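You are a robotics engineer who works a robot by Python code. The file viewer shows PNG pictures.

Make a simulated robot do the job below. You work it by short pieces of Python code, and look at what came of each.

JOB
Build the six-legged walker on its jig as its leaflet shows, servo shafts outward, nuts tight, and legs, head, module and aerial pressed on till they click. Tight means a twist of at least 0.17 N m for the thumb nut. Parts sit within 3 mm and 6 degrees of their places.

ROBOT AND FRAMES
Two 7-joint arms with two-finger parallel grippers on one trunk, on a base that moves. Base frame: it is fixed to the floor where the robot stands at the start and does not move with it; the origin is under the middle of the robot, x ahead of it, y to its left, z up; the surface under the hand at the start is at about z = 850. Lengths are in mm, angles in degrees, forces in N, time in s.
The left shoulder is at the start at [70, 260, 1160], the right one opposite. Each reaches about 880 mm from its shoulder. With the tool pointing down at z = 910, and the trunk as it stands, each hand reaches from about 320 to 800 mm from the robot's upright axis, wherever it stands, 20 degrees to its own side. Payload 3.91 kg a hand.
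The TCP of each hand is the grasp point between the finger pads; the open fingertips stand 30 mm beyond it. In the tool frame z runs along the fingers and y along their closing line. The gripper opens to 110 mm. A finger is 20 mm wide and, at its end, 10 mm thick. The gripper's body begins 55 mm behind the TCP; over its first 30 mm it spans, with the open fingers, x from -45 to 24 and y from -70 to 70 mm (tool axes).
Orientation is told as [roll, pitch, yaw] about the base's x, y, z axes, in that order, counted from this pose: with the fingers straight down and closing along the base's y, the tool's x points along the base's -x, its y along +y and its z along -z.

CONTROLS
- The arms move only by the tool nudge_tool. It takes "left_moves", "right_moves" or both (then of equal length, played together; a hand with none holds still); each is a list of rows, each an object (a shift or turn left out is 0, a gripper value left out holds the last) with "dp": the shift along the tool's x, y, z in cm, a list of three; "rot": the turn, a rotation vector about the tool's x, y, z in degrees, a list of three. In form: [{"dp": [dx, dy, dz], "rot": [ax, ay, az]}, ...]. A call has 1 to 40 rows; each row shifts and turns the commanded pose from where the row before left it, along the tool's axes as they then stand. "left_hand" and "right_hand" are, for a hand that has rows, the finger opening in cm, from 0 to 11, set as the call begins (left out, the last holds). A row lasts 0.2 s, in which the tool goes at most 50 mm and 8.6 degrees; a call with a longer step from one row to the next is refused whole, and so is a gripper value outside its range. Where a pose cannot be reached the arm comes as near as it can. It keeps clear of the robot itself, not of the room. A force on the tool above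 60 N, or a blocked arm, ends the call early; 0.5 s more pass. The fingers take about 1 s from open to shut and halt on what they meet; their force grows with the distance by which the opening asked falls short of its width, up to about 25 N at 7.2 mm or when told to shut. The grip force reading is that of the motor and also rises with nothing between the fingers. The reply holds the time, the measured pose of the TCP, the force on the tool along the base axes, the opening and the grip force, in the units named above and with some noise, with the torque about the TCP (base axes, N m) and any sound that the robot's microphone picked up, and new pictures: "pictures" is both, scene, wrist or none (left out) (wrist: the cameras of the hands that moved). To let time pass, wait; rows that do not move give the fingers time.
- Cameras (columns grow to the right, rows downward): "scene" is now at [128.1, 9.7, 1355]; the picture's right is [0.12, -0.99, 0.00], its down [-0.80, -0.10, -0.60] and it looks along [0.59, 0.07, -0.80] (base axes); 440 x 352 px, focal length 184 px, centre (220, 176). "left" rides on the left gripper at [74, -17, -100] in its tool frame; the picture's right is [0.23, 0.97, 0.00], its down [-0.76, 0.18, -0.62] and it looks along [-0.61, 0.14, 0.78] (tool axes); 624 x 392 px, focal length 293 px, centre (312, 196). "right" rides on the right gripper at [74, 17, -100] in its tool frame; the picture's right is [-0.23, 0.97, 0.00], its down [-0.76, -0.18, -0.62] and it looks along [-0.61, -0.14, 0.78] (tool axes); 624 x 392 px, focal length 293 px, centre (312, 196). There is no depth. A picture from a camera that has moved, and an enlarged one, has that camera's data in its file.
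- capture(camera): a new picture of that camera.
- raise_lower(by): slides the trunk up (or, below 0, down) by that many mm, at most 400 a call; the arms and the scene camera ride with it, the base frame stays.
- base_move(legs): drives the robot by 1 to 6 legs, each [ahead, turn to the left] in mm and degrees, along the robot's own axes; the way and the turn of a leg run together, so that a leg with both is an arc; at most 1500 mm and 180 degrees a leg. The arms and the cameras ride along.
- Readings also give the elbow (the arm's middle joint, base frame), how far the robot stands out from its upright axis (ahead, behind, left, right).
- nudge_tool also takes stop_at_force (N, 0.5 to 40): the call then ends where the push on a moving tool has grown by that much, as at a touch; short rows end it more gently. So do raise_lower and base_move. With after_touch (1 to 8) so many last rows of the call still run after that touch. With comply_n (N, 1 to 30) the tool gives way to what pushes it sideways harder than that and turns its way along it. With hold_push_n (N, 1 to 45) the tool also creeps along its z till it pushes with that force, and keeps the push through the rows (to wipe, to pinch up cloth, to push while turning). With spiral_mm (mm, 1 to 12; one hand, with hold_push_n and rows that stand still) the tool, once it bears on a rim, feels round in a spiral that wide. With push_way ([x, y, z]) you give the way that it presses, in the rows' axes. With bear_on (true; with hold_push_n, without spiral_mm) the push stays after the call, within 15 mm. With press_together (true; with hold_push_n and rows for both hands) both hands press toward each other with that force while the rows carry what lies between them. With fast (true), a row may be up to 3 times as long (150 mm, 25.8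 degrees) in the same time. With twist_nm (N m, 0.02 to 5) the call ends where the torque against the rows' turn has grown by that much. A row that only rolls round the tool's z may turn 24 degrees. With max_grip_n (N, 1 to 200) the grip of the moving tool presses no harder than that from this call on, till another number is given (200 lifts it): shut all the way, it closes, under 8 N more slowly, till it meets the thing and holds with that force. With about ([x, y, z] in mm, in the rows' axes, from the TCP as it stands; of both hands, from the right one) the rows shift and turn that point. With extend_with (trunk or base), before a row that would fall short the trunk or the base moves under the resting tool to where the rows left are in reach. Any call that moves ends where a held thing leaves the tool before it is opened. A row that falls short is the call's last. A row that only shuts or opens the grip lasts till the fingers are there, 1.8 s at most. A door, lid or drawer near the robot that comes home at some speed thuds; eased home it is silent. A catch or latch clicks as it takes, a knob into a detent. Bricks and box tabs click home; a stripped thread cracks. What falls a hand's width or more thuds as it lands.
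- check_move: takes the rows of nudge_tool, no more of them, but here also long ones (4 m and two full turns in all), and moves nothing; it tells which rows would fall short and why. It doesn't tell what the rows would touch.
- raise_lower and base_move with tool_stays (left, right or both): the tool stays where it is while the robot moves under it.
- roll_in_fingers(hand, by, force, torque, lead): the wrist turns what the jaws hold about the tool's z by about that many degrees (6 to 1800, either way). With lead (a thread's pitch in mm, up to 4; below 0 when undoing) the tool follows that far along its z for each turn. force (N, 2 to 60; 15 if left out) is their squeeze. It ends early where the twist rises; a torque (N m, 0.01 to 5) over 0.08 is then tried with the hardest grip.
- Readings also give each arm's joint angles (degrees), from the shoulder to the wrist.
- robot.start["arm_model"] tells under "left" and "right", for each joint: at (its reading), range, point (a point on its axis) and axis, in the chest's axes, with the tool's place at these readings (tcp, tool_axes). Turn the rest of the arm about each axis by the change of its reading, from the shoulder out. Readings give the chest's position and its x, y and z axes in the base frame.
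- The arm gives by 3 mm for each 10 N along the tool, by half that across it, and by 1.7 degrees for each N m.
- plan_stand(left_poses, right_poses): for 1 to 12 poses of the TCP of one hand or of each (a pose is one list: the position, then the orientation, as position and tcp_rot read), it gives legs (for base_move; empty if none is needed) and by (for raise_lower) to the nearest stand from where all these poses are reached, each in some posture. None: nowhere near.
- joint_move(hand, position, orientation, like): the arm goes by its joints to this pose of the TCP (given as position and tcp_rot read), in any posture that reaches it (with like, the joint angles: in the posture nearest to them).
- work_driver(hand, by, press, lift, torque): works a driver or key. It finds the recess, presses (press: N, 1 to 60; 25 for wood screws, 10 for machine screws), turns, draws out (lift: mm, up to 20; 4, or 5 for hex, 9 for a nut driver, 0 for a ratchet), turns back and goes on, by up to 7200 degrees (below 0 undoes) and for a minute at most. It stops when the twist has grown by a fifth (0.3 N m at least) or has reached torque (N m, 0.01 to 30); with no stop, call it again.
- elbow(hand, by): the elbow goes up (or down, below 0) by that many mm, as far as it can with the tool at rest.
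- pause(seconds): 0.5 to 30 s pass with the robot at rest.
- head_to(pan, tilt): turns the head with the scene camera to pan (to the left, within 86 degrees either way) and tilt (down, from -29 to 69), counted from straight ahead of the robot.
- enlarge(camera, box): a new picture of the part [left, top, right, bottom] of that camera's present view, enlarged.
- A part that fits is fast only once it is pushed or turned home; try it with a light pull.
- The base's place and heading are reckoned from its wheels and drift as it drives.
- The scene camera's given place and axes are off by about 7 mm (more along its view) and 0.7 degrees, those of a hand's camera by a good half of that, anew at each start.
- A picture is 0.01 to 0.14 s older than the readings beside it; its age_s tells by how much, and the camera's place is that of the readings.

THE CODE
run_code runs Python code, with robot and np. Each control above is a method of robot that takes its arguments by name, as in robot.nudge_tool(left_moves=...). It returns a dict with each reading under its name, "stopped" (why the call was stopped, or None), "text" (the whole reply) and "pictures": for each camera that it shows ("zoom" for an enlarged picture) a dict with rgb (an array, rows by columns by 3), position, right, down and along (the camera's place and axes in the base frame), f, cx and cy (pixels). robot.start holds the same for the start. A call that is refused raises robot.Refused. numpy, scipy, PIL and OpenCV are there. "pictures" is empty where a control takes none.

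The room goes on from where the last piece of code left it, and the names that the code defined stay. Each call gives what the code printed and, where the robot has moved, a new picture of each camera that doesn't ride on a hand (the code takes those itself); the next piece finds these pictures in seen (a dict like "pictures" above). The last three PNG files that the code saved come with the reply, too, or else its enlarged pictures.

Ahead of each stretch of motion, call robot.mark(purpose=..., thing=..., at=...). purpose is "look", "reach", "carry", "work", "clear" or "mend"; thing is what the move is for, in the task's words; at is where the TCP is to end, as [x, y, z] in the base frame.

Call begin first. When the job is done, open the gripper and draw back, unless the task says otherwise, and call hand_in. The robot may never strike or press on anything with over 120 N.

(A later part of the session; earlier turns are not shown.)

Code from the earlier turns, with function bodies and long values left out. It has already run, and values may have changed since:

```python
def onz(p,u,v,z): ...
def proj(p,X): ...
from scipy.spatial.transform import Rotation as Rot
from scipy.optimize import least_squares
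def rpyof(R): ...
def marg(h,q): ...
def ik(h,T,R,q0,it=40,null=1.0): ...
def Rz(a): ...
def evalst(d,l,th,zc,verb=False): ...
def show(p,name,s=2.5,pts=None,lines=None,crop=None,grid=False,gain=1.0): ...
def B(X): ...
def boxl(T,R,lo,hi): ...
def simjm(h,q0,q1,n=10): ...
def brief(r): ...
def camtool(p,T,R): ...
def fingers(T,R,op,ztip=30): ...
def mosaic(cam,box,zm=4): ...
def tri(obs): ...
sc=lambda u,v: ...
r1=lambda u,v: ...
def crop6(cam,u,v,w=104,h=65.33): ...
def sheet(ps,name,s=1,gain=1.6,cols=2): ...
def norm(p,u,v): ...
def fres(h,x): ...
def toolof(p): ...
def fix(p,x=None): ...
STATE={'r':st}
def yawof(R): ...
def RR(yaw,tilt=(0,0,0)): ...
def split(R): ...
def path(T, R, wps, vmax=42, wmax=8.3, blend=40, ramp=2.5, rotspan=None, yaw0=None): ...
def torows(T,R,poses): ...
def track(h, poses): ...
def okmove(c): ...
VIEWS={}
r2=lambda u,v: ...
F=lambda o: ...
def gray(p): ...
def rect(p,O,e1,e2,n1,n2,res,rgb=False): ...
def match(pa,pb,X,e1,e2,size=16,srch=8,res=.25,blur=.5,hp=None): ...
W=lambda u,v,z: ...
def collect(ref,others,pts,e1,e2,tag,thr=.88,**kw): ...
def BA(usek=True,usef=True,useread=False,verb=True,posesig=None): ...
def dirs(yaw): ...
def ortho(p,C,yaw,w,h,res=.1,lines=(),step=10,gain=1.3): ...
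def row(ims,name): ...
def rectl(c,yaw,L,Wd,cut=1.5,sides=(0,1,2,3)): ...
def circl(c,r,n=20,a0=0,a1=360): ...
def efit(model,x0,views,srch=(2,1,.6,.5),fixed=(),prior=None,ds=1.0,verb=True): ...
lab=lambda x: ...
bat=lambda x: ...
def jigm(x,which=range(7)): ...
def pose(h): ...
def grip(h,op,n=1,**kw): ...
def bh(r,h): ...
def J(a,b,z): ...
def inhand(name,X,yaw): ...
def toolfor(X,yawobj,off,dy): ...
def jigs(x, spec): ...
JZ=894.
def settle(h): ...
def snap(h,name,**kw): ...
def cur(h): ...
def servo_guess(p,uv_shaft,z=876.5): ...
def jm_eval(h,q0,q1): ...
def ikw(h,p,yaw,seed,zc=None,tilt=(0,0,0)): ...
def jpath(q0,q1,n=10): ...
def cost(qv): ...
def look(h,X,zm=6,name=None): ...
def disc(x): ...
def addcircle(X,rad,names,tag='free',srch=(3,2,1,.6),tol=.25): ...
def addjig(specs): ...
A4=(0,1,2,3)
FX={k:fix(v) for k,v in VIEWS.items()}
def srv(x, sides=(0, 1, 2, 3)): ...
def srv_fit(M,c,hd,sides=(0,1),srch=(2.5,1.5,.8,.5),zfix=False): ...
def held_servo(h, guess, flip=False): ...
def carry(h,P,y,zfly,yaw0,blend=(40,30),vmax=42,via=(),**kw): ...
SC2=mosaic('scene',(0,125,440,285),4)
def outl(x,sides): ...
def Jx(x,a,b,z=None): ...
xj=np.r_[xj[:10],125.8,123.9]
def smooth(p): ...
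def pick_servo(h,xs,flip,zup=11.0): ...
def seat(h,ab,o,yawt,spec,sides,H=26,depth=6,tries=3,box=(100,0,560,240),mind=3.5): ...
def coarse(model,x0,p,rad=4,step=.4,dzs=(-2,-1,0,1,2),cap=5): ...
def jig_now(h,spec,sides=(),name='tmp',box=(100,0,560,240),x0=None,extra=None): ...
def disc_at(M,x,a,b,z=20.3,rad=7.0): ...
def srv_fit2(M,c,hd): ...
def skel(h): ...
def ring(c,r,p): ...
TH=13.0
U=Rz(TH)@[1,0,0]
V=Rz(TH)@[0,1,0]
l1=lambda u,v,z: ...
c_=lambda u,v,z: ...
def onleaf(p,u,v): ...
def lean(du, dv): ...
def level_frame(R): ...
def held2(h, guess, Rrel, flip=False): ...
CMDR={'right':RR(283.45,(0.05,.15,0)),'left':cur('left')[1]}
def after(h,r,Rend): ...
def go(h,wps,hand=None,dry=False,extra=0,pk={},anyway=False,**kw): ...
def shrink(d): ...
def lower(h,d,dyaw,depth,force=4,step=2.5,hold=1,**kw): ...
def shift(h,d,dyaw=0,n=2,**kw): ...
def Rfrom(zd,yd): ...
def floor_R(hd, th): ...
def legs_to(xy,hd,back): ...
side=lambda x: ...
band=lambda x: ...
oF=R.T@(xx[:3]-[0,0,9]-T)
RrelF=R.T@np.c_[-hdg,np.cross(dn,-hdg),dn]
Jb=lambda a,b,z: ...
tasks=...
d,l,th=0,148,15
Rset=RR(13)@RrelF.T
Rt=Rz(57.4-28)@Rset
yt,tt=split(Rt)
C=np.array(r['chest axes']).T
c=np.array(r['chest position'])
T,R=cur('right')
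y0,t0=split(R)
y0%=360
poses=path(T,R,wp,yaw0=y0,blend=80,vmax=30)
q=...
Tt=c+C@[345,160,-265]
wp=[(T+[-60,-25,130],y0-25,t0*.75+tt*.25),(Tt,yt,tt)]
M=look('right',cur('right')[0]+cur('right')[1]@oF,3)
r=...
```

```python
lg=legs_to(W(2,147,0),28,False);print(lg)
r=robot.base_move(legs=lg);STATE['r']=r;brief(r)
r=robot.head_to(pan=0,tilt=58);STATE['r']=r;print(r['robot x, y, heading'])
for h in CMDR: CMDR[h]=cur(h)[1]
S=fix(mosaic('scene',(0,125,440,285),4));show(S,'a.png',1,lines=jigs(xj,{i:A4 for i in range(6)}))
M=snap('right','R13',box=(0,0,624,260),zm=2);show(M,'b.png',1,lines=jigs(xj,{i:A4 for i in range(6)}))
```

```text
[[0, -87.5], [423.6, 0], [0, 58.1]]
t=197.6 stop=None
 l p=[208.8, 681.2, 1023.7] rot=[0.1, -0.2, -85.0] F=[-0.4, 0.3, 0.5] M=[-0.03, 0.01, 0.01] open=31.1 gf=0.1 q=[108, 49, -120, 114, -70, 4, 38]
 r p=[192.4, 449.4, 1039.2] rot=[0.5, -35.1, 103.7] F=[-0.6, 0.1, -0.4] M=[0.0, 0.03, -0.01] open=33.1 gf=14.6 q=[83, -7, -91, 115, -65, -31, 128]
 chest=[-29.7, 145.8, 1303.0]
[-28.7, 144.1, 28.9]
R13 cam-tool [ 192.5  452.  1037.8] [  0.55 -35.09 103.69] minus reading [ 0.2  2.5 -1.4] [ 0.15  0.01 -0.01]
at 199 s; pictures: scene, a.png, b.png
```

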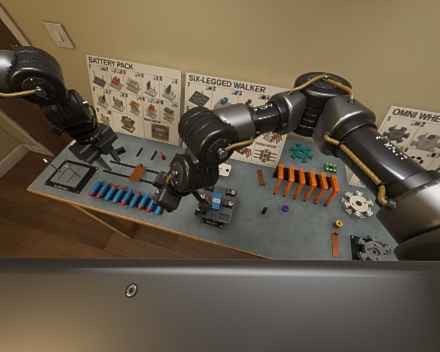

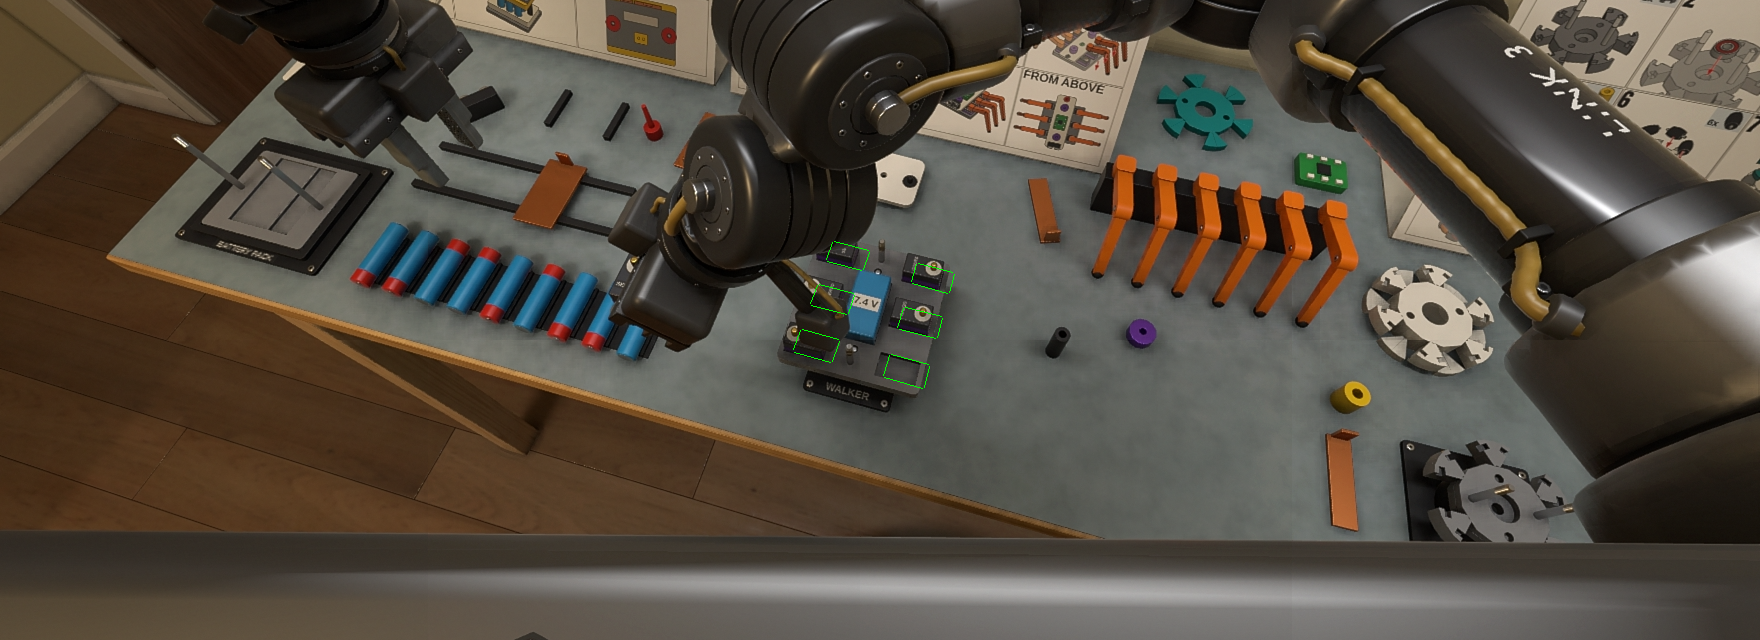

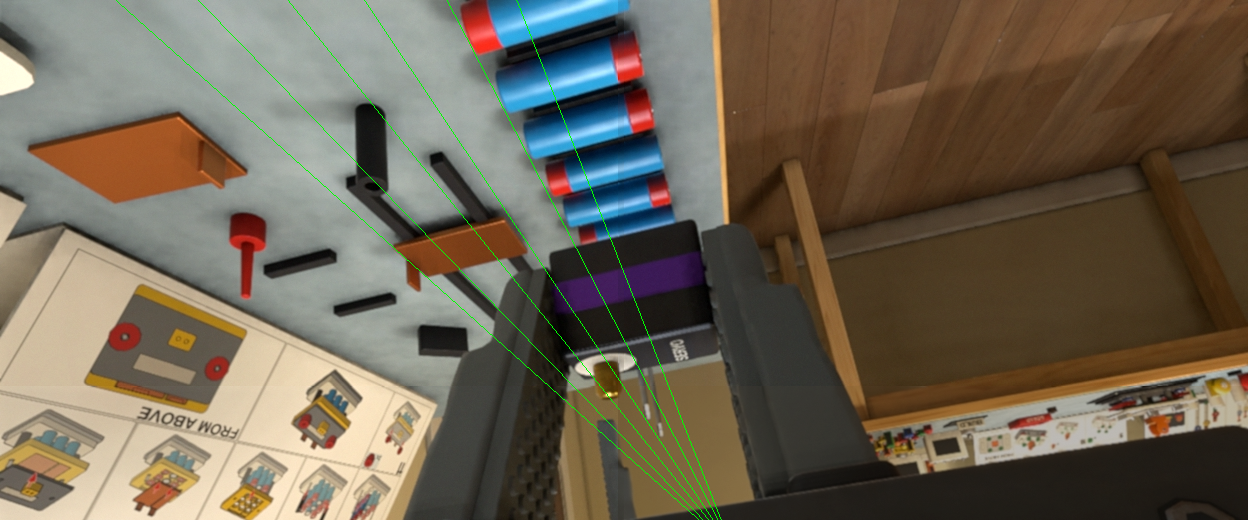

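```python
old=fix(SC2);A=[];Bn=[]
for (u,v),z in [((1122,340),864),((1292,160),860),((1343,388),872),((818,427),853),((1012,250),850),((1413,300),872),((496,143),853),((560,153),853),((225,330),853),((1345,525),849),((1405,440),853),((1022,128),900),((890,296),914)]:
    X=onz(old,u,v,z);m=match(old,S,X,U,V,size=30,srch=16,res=.4)
    if m and m[0]>.85: A.append(X[:2]);Bn.append(m[1][:2]);print(B(X).round(),round(m[0],2),(m[1]-X)[:2])
A=np.array(A);Bn=np.array(Bn)
s=least_squares(lambda x:((A-A.mean(0))@Rz(x[2])[:2,:2].T+A.mean(0)+x[:2]-Bn).ravel(),[0,0,0],loss='soft_l1');print(s.x,np.abs(s.fun).max())
Am=np.r_[A.mean(0),0];DR=s.x.copy()
def drift(X): return Rz(DR[2])@(np.array(X,float)-Am)+Am+[DR[0],DR[1],0]
ORG=drift([0,0,0]);TH=13+DR[2];U=Rz(TH)@[1,0,0];V=Rz(TH)@[0,1,0]
W=lambda u,v,z:Rz(TH)@np.array([u,v,z],float)+ORG
def B(X): return Rz(-TH)@(np.array(X,float)-ORG)
xj[:3]=drift([301.3,334.2,894.3]);xj[3]=TH;print(xj[:4],B([-28.7,144.1,0]))
Rset=RR(TH)@RrelF.T;ys,ts=split(Rset)
Cset=W(335,112,861);P=Cset+[0,0,14]-Rset@oF
T,R=cur('right');wp=[(W(335,150,1000)-Rset@oF,ys,ts),(P,ys,ts)]
go('right',wp,dry=True,pk=dict(vmax=30,blend=50,yaw0=103))
r=go('right',wp,pk=dict(vmax=30,blend=50,yaw0=103));bh(r,'right')
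T,R=cur('right');M=look('right',T+R@oF,3)
def boxm(c,Rs,d=(34,20,26)):
    return boxl(c,Rs,(-d[0]/2,-d[1]/2,-d[2]/2),(d[0]/2,d[1]/2,d[2]/2))
show(M,'a.png',1.6,lines=boxm(T+R@oF,R@RrelF),gain=1.4)
```

```text
[427.  15. 864.] 0.97 [-0.27  9.96]
[ 665. -155.  860.] 0.98 [ 1.18 13.8 ]
[ 416. -163.  872.] 0.99 [ 2.3  10.36]
[304. 257. 853.] 0.93 [-3.01  7.49]
[507. 116. 850.] 0.98 [-2.11 10.9 ]
[ 513. -237.  872.] 1.0 [ 3.08 11.84]
[284. 792. 853.] 0.99 [-10.58   5.11]
[ 312. -162.  849.] 0.9 [2.82 9.12]
[ 389. -218.  853.] 0.99 [ 3.1  10.18]
[617. 125. 900.] 0.98 [-2.36 12.27]
[-0.58 10.1   0.82] 0.24237673465552234
[297.88 342.52 894.3   13.82] [  4.23 143.21   0.  ]
16 rows; ik err 28.0 end [  60.   49. -107.  135.  -29.  -37.   68.] minmarg [79. 17. 36.  0. 22. 77. 40.]
right hand would fall short: row 9, 10 (row 9: joint 3, 4 at its end (1 is at the shoulder); short by 10.0 mm and 0.0 degrees; another posture of the arm reaches the last pose; with extend_with the robot looks for a place from which the rows are in reach)
NOT RUN right hand would fall short: row 9, 10 (row 9: joint 3, 4 at its end (1 is at the shoulder); short by 10.0 mm and 0.0 degrees; another posture of the arm reaches the last pose; with extend_with the robot looks for a place from which the rows are in reach)
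Traceback (most recent call last):
  File "code89", line 18, in <module>
    r=go('right',wp,pk=dict(vmax=30,blend=50,yaw0=103));bh(r,'right')
  File "code75", line 13, in go
    if not okmove(c) and not anyway: print('NOT RUN',c['text']);raise RuntimeError('short')
                                                                ^^^^^^^^^^^^^^^^^^^^^^^^^^^
RuntimeError: short
at 199 s; pictures: scene
```

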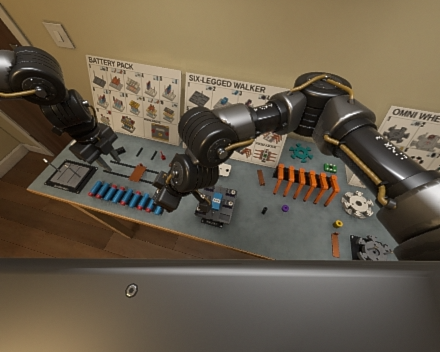

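```python
Cset=W(338,122,861);P=Cset+[0,0,14]-Rset@oF
wp=[(W(385,225,975)-Rset@oF,ys,ts),(W(360,150,935)-Rset@oF,ys,ts),(P,ys,ts)]
pk=dict(vmax=30,blend=30,yaw0=103)
go('right',wp,dry=True,pk=pk)
r=go('right',wp,pk=pk);bh(r,'right')
T,R=cur('right');M=look('right',T+R@oF,3)
def boxm(c,Rs,d=(34,20,26)):
    return boxl(c,Rs,(-d[0]/2,-d[1]/2,-d[2]/2),(d[0]/2,d[1]/2,d[2]/2))
show(M,'a.png',1.6,lines=boxm(T+R@oF,R@RrelF),gain=1.4);print(T+R@oF,rpyof(R@RrelF))
```

```text
15 rows; ik err 0.0 end [  60.   47. -105.  134.  -31.  -37.   70.] minmarg [83. 17. 41.  7. 22. 78. 43.]
every row is in reach
t=202.1 r p=[304.7, 181.9, 898.0] rot=[0.4, -35.1, 103.7] F=[0.7, 0.1, -1.2] M=[0.02, -0.03, 0.01] open=33.1 gf=14.7 q=[51, 48, -92, 134, -40, -37, 70] cz=1303.3
[298.95 201.11 874.9 ] [ 0.01  0.01 13.69]
at 202 s; pictures: scene, a.png
```

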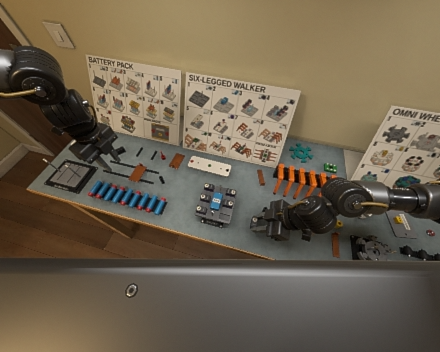

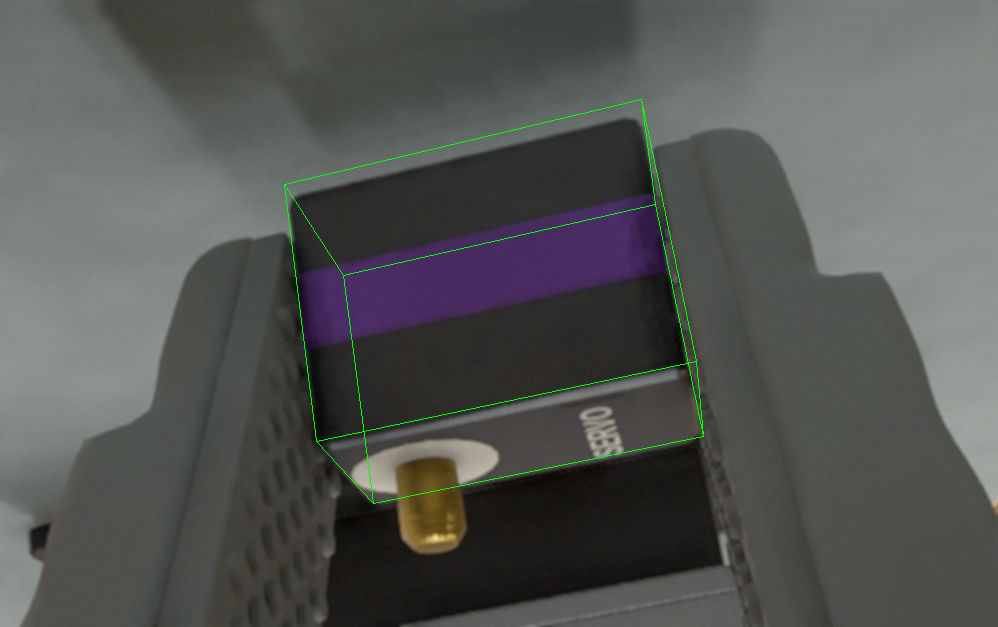

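```python
r=lower('right',[0,0],0,20,force=3,step=3,hold=0)
T,R=cur('right');Cs=T+R@oF;print(Cs)
assert r['stopped'] and Cs[2]<865
r=grip('right',50);bh(r,'right')
M=look('right',Cs,3);show(M,'b.png',1.2,lines=boxm(Cs,R@RrelF),gain=1.4)
top=np.r_[Cs[:2],874.3]
wp=[(T-R@[0,0,22]+[0,0,28],ys,ts*.9),(top+[0,0,72],TH+180)]
pk=dict(vmax=25,blend=12,yaw0=103)
go('right',wp,dry=True,pk=pk)
```

```text
t=204.0 r p=[304.7, 181.6, 883.0] rot=[0.4, -35.1, 103.7] F=[-0.6, -0.3, 0.7] M=[0.01, -0.05, 0.0] open=33.1 gf=14.8 q=[48, 48, -92, 132, -38, -37, 67] cz=1303.2 stopped in row 7 (right hand): the force on the tool changed by as much as was asked; the commanded pose now lies on the row's line, as far along as the tool got
[301.31 202.13 861.61]
t=204.5 r p=[304.9, 181.7, 882.8] rot=[0.4, -35.1, 103.7] F=[0.4, -0.6, 0.2] M=[0.02, -0.01, -0.02] open=50.1 gf=0.0 q=[48, 48, -92, 132, -38, -37, 67] cz=1303.3
16 rows; ik err 0.0 end [  96.    5. -123.  133.  -61.  -17.   47.] minmarg [74. 28. 24.  3. 22. 78. 88.]
every row is in reach
at 205 s; pictures: scene, b.png
```

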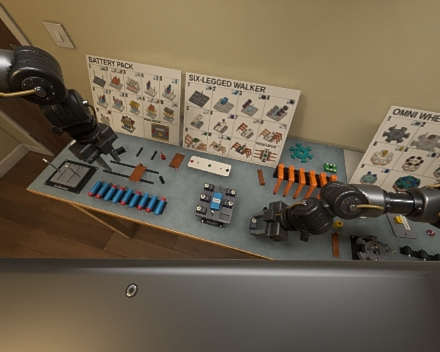

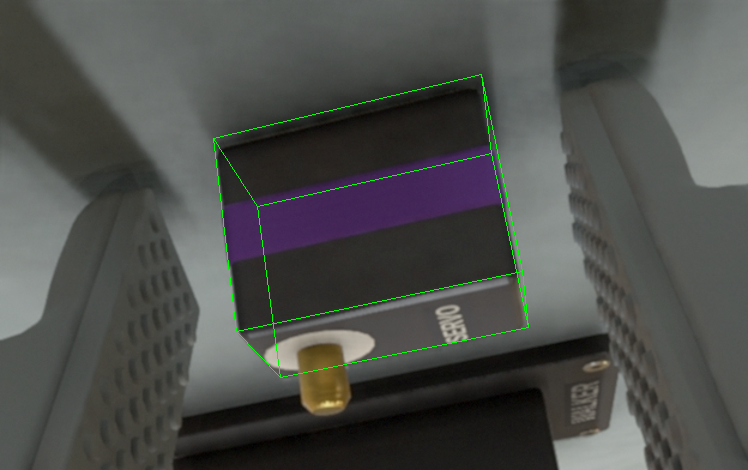

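```python
r=go('right',wp,pk=pk);bh(r,'right')
M=look('right',top,5);xs=srv_fit2(M,top,TH)
yg=xs[3]+180;g=np.r_[xs[:2],xs[2]+13.5]
r=go('right',[(g+[0,0,30],yg),(g,yg)],hand=34,pk=dict(vmax=20,ramp=2.5,yaw0=193));bh(r,'right')
r=grip('right',0,max_grip_n=14);bh(r,'right')
off=held2('right',np.array([0,0,13.5]),np.eye(3),flip=True);print(off)
```

```text
t=208.1 r p=[299.8, 202.1, 946.5] rot=[0.1, 0.1, -166.1] F=[0.2, -0.4, -0.2] M=[-0.01, -0.01, 0.02] open=50.1 gf=0.1 q=[90, 8, -116, 133, -70, -18, 47] cz=1310.1
servo [301.78 201.05 874.3   18.82]
t=210.1 r p=[301.5, 201.4, 887.9] rot=[0.3, 0.1, -161.1] F=[0.2, -0.6, 0.5] M=[0.0, 0.0, 0.02] open=34.7 gf=0.0 q=[82, 8, -120, 125, -68, -24, 34] cz=1310.1
t=211.3 r p=[301.8, 201.8, 887.5] rot=[-0.1, -0.2, -161.3] F=[0.3, 0.3, 0.4] M=[-0.02, 0.0, 0.01] open=19.5 gf=11.8 q=[82, 9, -120, 125, -68, -24, 33] cz=1310.1
fit [ 6.06 -0.11 11.58  6.96] n,med [(48, 0.02)]
[-2.94 -0.11 11.58]
at 211 s; pictures: scene, a.png, h.png
```

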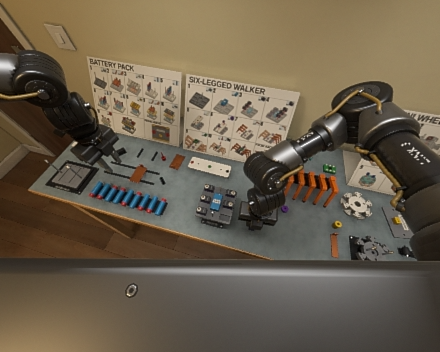

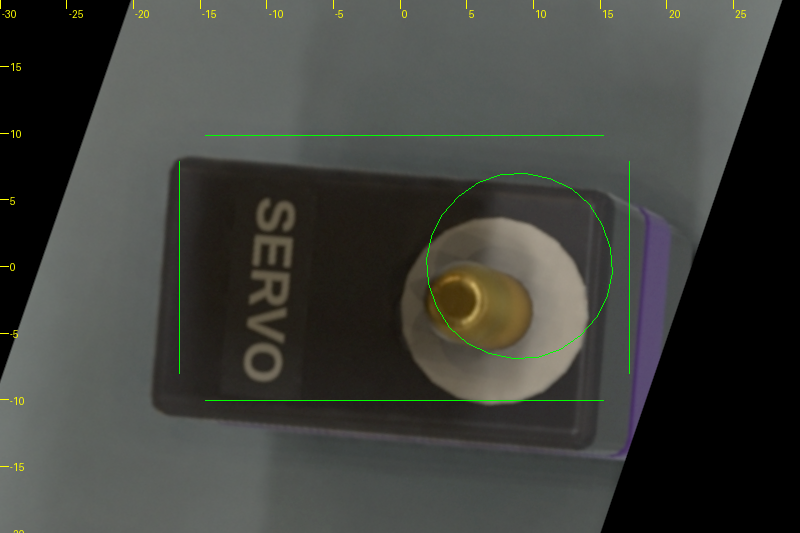

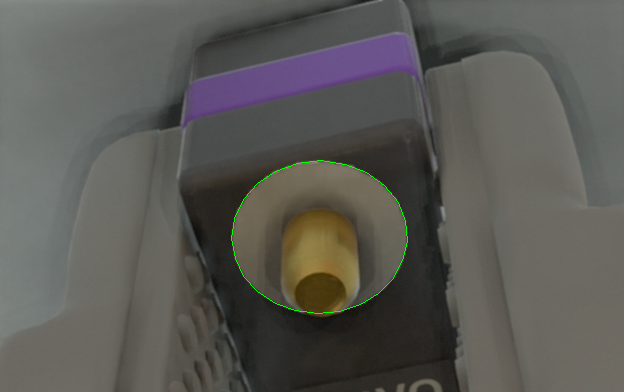

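```python
yt=TH+90
P,y=toolfor(J(-45,-40,JZ+26+6),yt,off,0)
robot.mark(purpose='carry',thing='sixth servo to the near right pocket',at=list(P-[0,0,12]))
T,R=cur('right')
wp=[(np.r_[T[:2],962]+8*V,190),(np.r_[P[:2],966],yt),(P,yt)]
pk=dict(yaw0=198,vmax=28,blend=[25,14])
go('right',wp,dry=True,pk=pk)
r=go('right',wp,pk=pk);bh(r,'right')
assert r['stopped'] is None
o2=held2('right',off,np.eye(3),flip=True);print(o2)
spec={3:(3,2),4:(3,2),5:(3,)}
x,(T,R)=jig_now('right',spec,(0,2,3),box=(0,0,624,260));print(Jx(x,-45,-40)-(T+R@o2))
```

```text
16 rows; ik err 0.0 end [  93.   -7. -119.  119.  -62.  -11.  137.] minmarg [72. 16. 25. 12. 18. 91. 34.]
every row is in reach
t=215.0 r p=[263.6, 289.7, 938.0] rot=[0.1, 0.0, 103.9] F=[0.2, 0.1, -0.7] M=[0.01, -0.01, -0.03] open=19.5 gf=12.0 q=[90, -6, -114, 119, -68, -11, 137] cz=1305.7
fit [ 5.21 -0.23 15.36  6.96] n,med [(48, 0.03)]
[-3.79 -0.23 15.36]
tmp cam-tool [264.1 288.9 939. ] [  0.08   0.12 103.82] minus reading [ 0.5 -0.8  1. ] [-0.02  0.12 -0.08]
fit [301.97 342.48 890.53  13.74  45.    40.    21.2   35.2   61.2   31.2  125.8  123.9 ] n,med [(353, 0.07)]
[  4.3    0.36 -33.11]
at 215 s; pictures: scene, h.png, a.png
```

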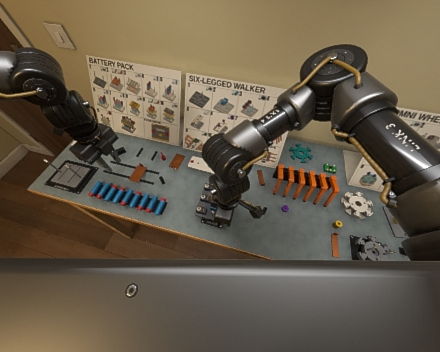

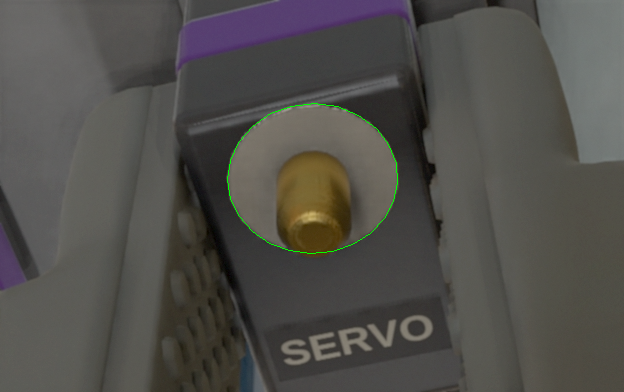

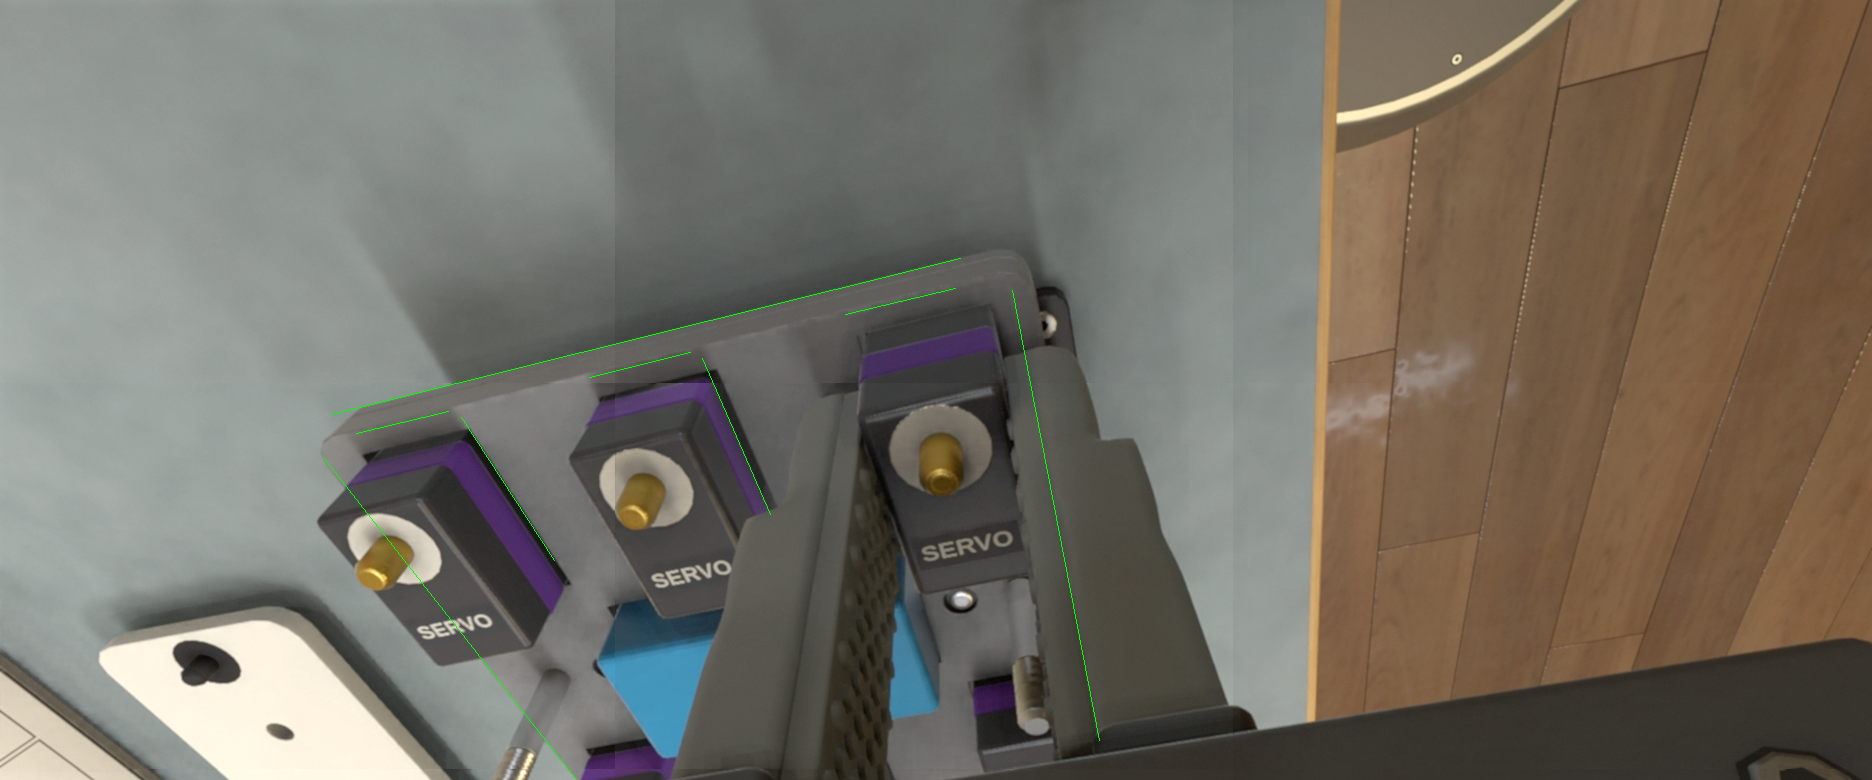

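```python
spec={3:(3,2),4:(3,2),0:(3,),2:(3,)}
spec={3:(3,2),4:(3,2),2:(3,)}
ex=lambda x:circl(Jx(x,45,-49,20.3),6.96,12)+circl(Jx(x,0,-49,20.3),6.96,12)+[[Jx(x,-62.9,-55),Jx(x,-62.9,-40)]]
M=FX['tmp'];m=lambda x:jigs(x,spec)+ex(x)
x=coarse(m,xj,M,rad=5,dzs=(-2,-1,0,1,2));x=efit(m,x,[M],srch=(.7,.5,.4),fixed=range(4,12))
m2=lambda x:jigs(x,spec)+outl(x,(3,))+ex(x)[-1:];x=efit(m2,x,[M],srch=(.5,.4),fixed=range(4,12))
show(M,'a.png',1.5,lines=m(x)+outl(x,(3,))+jigs(x,{5:A4}),gain=1.3,crop=(250,200,1250,780))
print(Jx(x,-45,-40)-(T+R@o2))
```

```text
fit [298.16 343.52 894.93  13.9   45.    40.    21.2   35.2   61.2   31.2  125.8  123.9 ] n,med [(156, 0.05)]
fit [298.15 343.61 894.97  13.86  45.    40.    21.2   35.2   61.2   31.2  125.8  123.9 ] n,med [(218, 0.06)]
[  0.58   1.43 -28.68]
at 215 s; pictures: a.png
```

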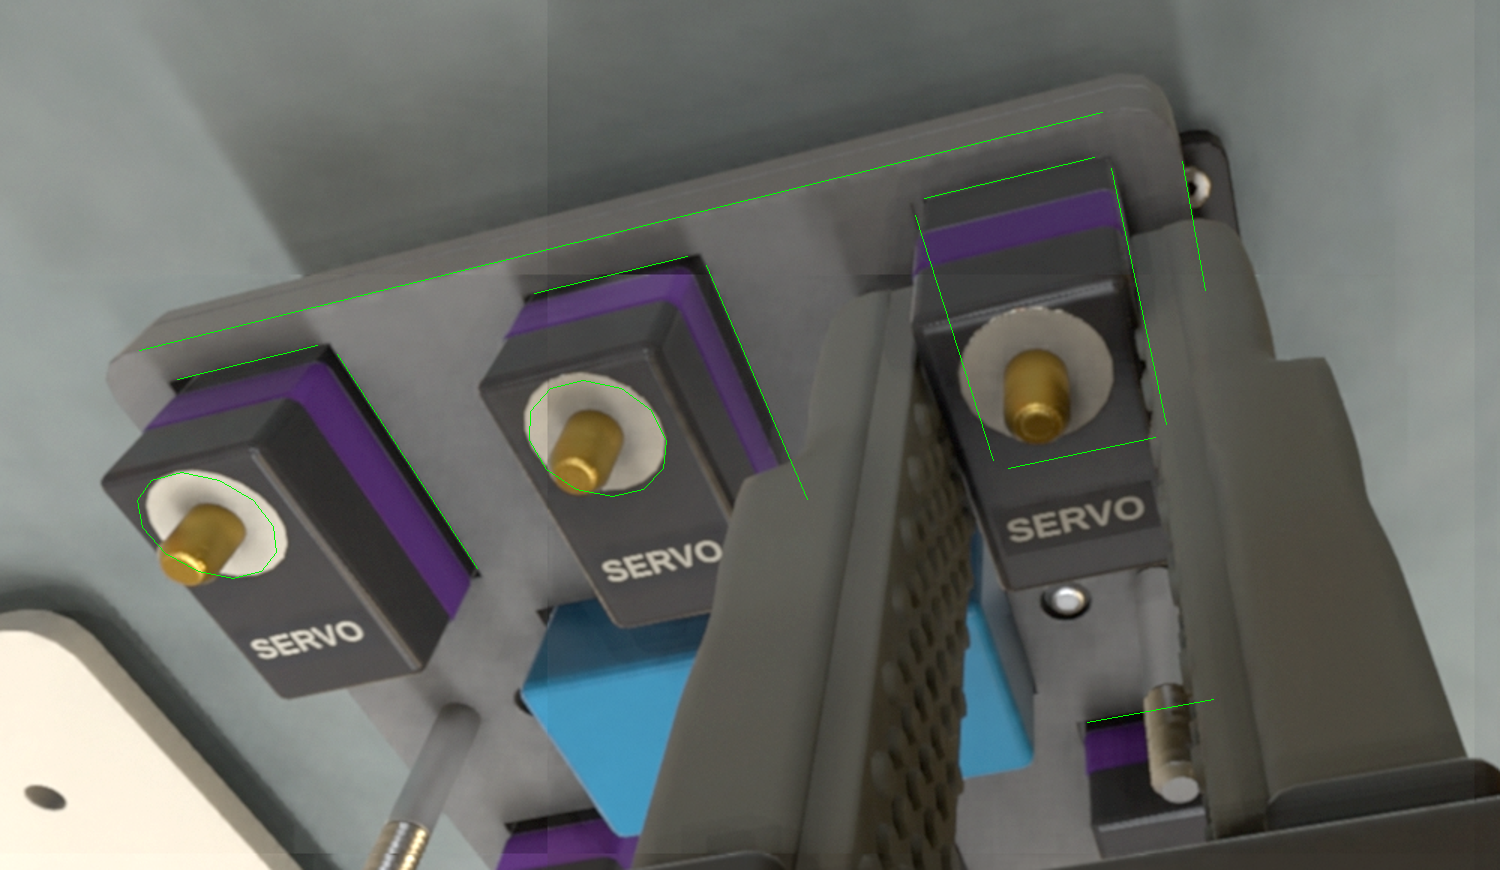

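```python
Mz=look('right',T+R@o2+[0,0,-5],3.6);T,R=Mz['tool']
def heldm(p,T,R,s=1):
    # p: top centre (tool frame), pitch about the closing line
    Rs=R@Rot.from_euler('y',p[3],degrees=True).as_matrix();c=T+R@p[:3];P=lambda a,b,z:c+Rs@[a,b,z]
    o=[[P(9*s+6.96*np.cos(a),6.96*np.sin(a),0),P(9*s+6.96*np.cos(a+.26),6.96*np.sin(a+.26),0)] for a in np.arange(0,6.2,.26)]
    o+=[[P(17.2,-7,p[4]),P(17.2,7,p[4])],[P(17.2,-7,p[5]),P(17.2,7,p[5])],[P(-16.7,-7,.6),P(-16.7,7,.6)]]
    return o
xx=efit(lambda p:heldm(p,T,R),[*o2,0,10.7,19],[Mz],srch=(1,.6,.4))
show(Mz,'a.png',1.8,lines=heldm(xx,T,R)+boxm(T+R@(xx[:3]+[0,0,13]),R),gain=1.6)
f=FX['R9z']
```

```text
fit [-3.44 -0.15 14.97  1.33  9.43 17.27] n,med [(82, 0.02)]
at 215 s; pictures: a.png
```

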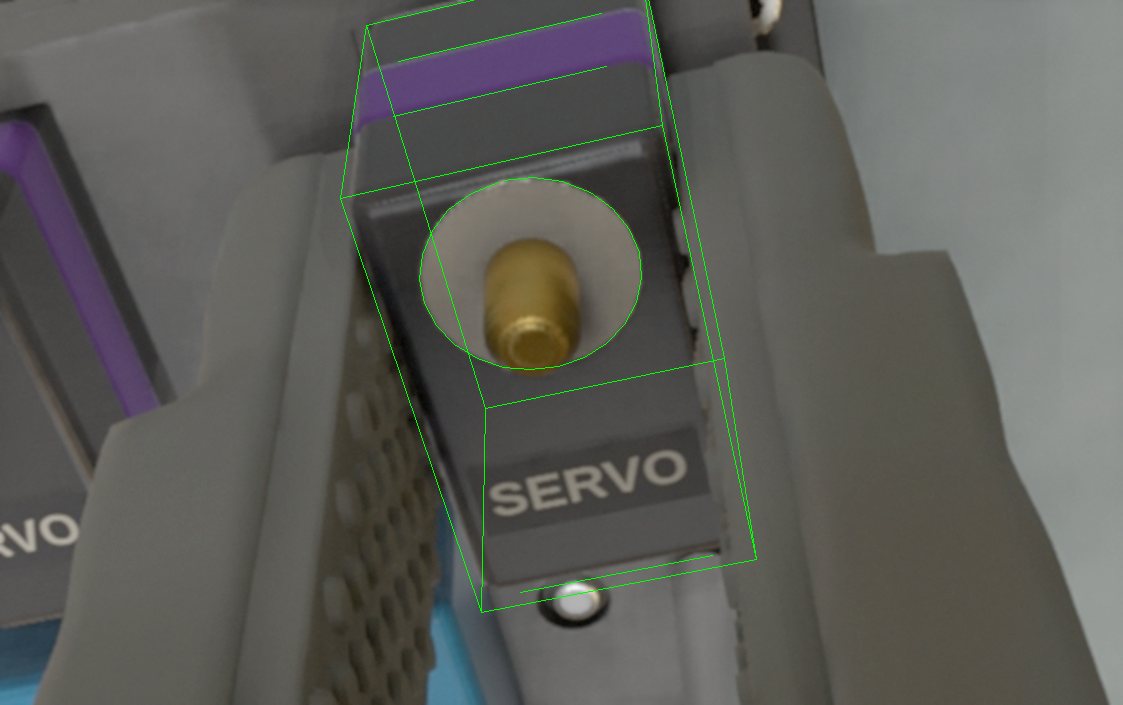

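```python
Mz=look('right',T+R@o2+[0,0,-9],3.2)
def heldm2(p,T,R):
    Rs=R@Rot.from_euler('y',p[3],degrees=True).as_matrix();c=T+R@p[:3];P=lambda a,b,z:c+Rs@[a,b,z]
    o=[[P(9+6.96*np.cos(a),6.96*np.sin(a),0),P(9+6.96*np.cos(a+.26),6.96*np.sin(a+.26),0)] for a in np.arange(0,6.2,.26)]
    o+=[[P(17.2,-7,p[4]),P(17.2,7,p[4])],[P(17.2,-7,p[5]),P(17.2,7,p[5])],[P(-16.7,-7,.6),P(-16.7,7,.6)]]
    return o
for pit in(3,5,7):
    xx=efit(lambda p:heldm2(p,T,R),[o2[0],o2[1],o2[2]+9*np.radians(pit)*.5,pit,9.4,17.3],[Mz],srch=(1.2,.6,.4))
show(Mz,'a.png',1.8,lines=heldm2(xx,T,R),gain=1.6)
# the same fit on level servos seen earlier
for k,c,y in(('R9z',[308.0,137.43,874.8],207.2),('L5z',[317.78,895.55,873.4],241.4)):
    xl_=efit(lambda p:heldm2(p,np.array(c),RR(y)),[0,0,0,0,9.5,17.5],[FX[k]],srch=(1,.6,.4))
```

```text
fit [-3.1  -0.07 14.76  3.39  8.89 16.06] n,med [(85, 0.03)]
fit [-3.12 -0.07 14.79  3.36  8.9  16.07] n,med [(85, 0.02)]
fit [-3.1  -0.07 14.76  3.4   8.89 16.04] n,med [(85, 0.02)]
fit [ 0.67  0.16 -1.76  2.31  8.9  14.72] n,med [(83, 0.03)]
fit [ 0.06 -0.01 -0.03  1.12  9.77 16.15] n,med [(84, 0.04)]
at 215 s; pictures: a.png
```

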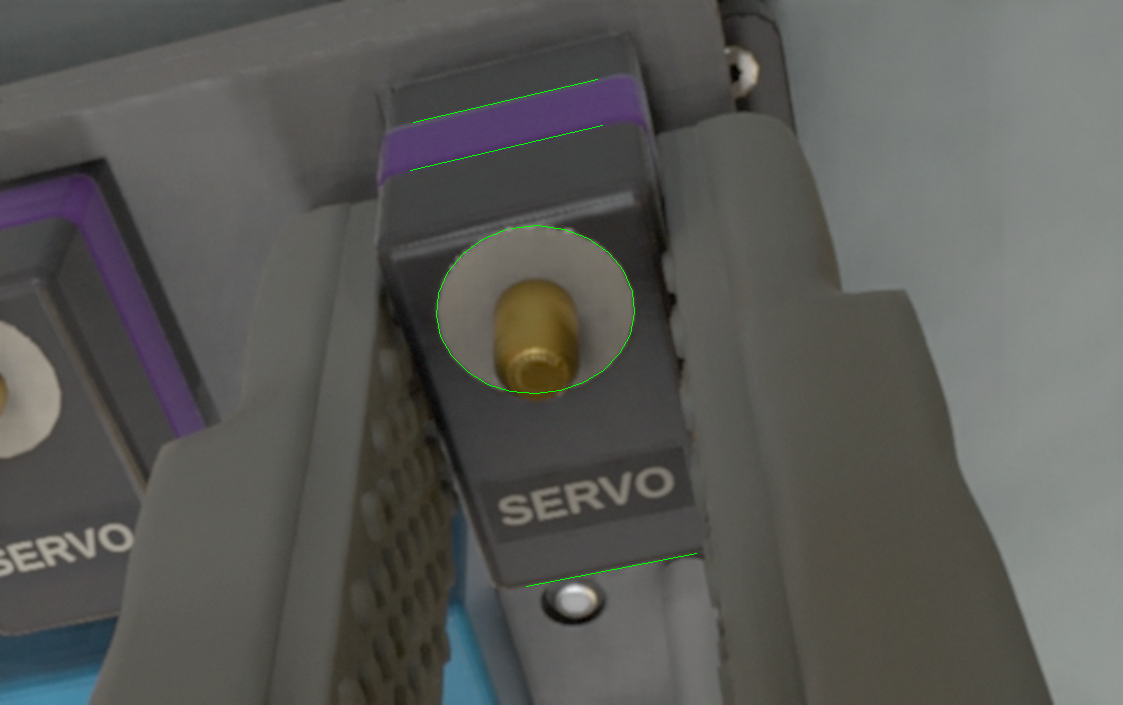

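```python
off=np.array([-3.1,-.17,15.2])
def jig_now2(h,m,x0,box=(0,0,624,260),rad=3):
    M=snap(h,'tmp',box=box);x=coarse(m,x0,M,rad=rad)
    x=efit(m,x,[M],srch=(.7,.5,.4),fixed=range(4,12));show(M,'a.png',.9,lines=m(x),gain=1.3);return x,toolof(VIEWS['tmp'])
for i in range(3):
    X=T+R@off;d=Jx(x,-45,-40)-X;gap=X[2]-26-x[2];print('offset',d[:2],'gap',gap)
    if gap<-2.5 or np.linalg.norm(d[:2])>3: break
    r=lower('right',d,0,gap+8,hold=2)
    x,(T,R)=jig_now2('right',lambda x:jigs(x,spec)+ex(x)[-1:],x)
X=T+R@off;print(Jx(x,-45,-40)-X,X[2]-26-x[2])
```

```text
offset [0.48 2.12] gap 2.8421101924194545
t=217.1 r p=[263.7, 290.8, 930.8] rot=[0.1, 0.0, 103.9] F=[0.0, -0.6, 0.5] M=[0.03, -0.01, 0.04] open=19.5 gf=11.9 q=[89, -6, -115, 118, -68, -12, 136] cz=1305.7 stopped in row 7 (right hand): the force on the tool changed by as much as was asked; the commanded pose now lies on the row's line, as far along as the tool got
tmp cam-tool [265.2 293.7 930.8] [  0.08   0.18 103.86] minus reading [1.5 2.9 0. ] [-0.02  0.18 -0.04]
fit [300.03 342.34 895.27  13.89  45.    40.    21.2   35.2   61.2   31.2  125.8  123.9 ] n,med [(105, 0.04)]
offset [ 1.32 -3.97] gap -5.645133505827971
[  1.32  -3.97 -20.35] -5.645133505827971
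at 217 s; pictures: scene, a.png
```

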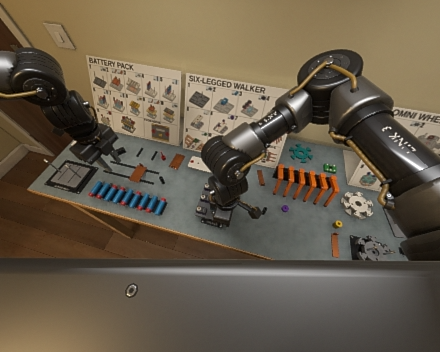

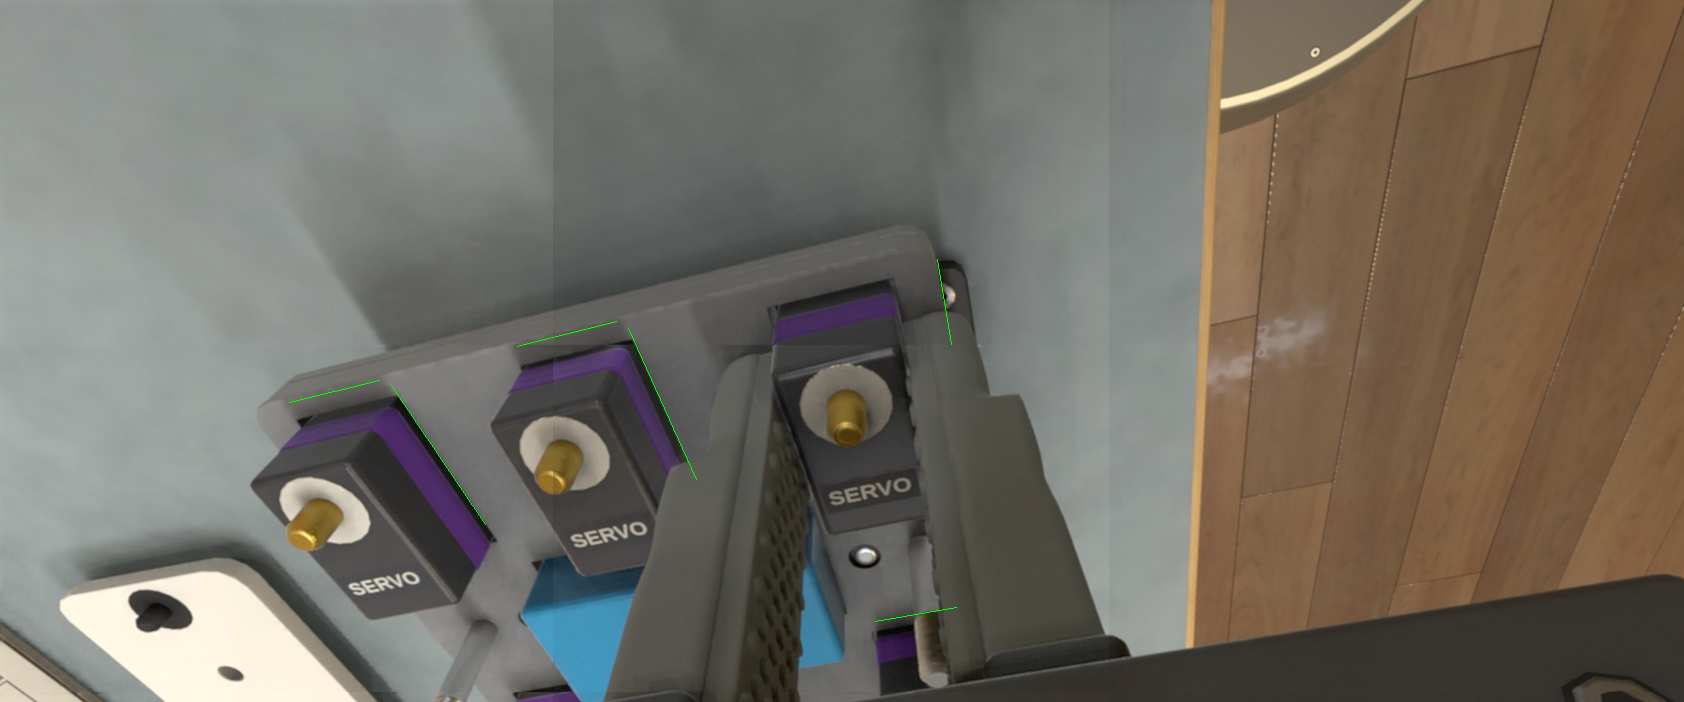

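```python
def blendpose(p):
    if p['cam']=='scene': return p
    h=p['cam'];T,R=toolof(p);d=np.array(STATE['r'][h+'_position'])-T
    if np.linalg.norm(d)<6: p['position']=np.array(p['position'],float)+.7*d
    return p
def pose(h):
    p=robot.capture(camera=h)['pictures'][h];p['cam']=h;return toolof(blendpose(p))
def snap(h,name,box=(100,0,524,250),zm=3):
    settle(h);M=blendpose(mosaic(h,box,zm));M['read']=STATE['r'];VIEWS[name]=M;FX[name]=fix(M);FX[name]['tool']=toolof(M);return FX[name]
def look(h,X,zm=6,name=None):
    if h!='scene': settle(h)
    b=robot.capture(camera=h)['pictures'][h];b['cam']=h;u,v=proj(fix(blendpose(b)),X);Wd,H=(440,352) if h=='scene' else (624,392)
    w,hh=Wd/zm,H/zm;a=min(max(0,u-w/2),Wd-w);c=min(max(0,v-hh/2),H-hh)
    p=robot.enlarge(camera=h,box=[a,c,a+w,c+hh])['pictures']['zoom'];p['cam']=h
    for k in('position','right','down','along'):p[k]=np.array(p[k],float)
    blendpose(p);q=fix(p);q['tool']=toolof(p) if h!='scene' else None
    if name: VIEWS[name]=p;FX[name]=q
    return q
robot.mark(purpose='clear',thing='servo in the near right pocket',at=list(W(427,15,955)))
r=grip('right',31);bh(r,'right')
T,R=cur('right');N1=W(427,15,865)
r=go('right',[(np.r_[T[:2],980],TH+90),(W(410,60,985),150),(np.r_[N1[:2],950],170)],hand=None,pk=dict(yaw0=103,blend=[25,30]));bh(r,'right')
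CV=drift([443.5,448.2,862]);print(B(CV))
gp=CV+22.5*V
robot.mark(purpose='reach',thing='white cover plate',at=[gp[0],gp[1],883])
r=go('left',[(gp+[0,0,120]+20*V,TH+268),(np.r_[gp[:2],955],TH+269)],hand=78,pk=dict(yaw0=275,blend=40));bh(r,'left')
M=snap('left','L7',box=(0,0,624,270));show(M,'a.png',.8)
SJ=look('scene',J(0,0,900),6,'SJ');show(SJ,'b.png',2)
row([ortho(M,CV,TH+90,200,90,.125)],'c.png')
```

```text
t=217.6 r p=[263.8, 291.2, 930.6] rot=[0.1, 0.1, 103.9] F=[0.8, 0.9, 0.2] M=[0.0, -0.02, -0.03] open=31.4 gf=0.1 q=[89, -6, -115, 118, -68, -12, 136] cz=1305.7
t=220.5 r p=[410.3, 119.6, 950.5] rot=[0.1, 0.2, 169.7] F=[-0.2, 0.1, 0.2] M=[-0.02, 0.01, 0.0] open=31.4 gf=0.0 q=[94, 33, -121, 131, -66, -16, 42] cz=1309.0
[532.96 336.95 862.  ]
t=223.0 l p=[432.2, 479.2, 954.8] rot=[0.3, -0.1, -77.0] F=[0.7, 0.5, -0.8] M=[-0.02, 0.03, 0.04] open=77.9 gf=0.1 q=[92, 4, -115, 75, -66, 8, 57] cz=1307.9
at 223 s; pictures: scene, a.png, b.png, c.png
```

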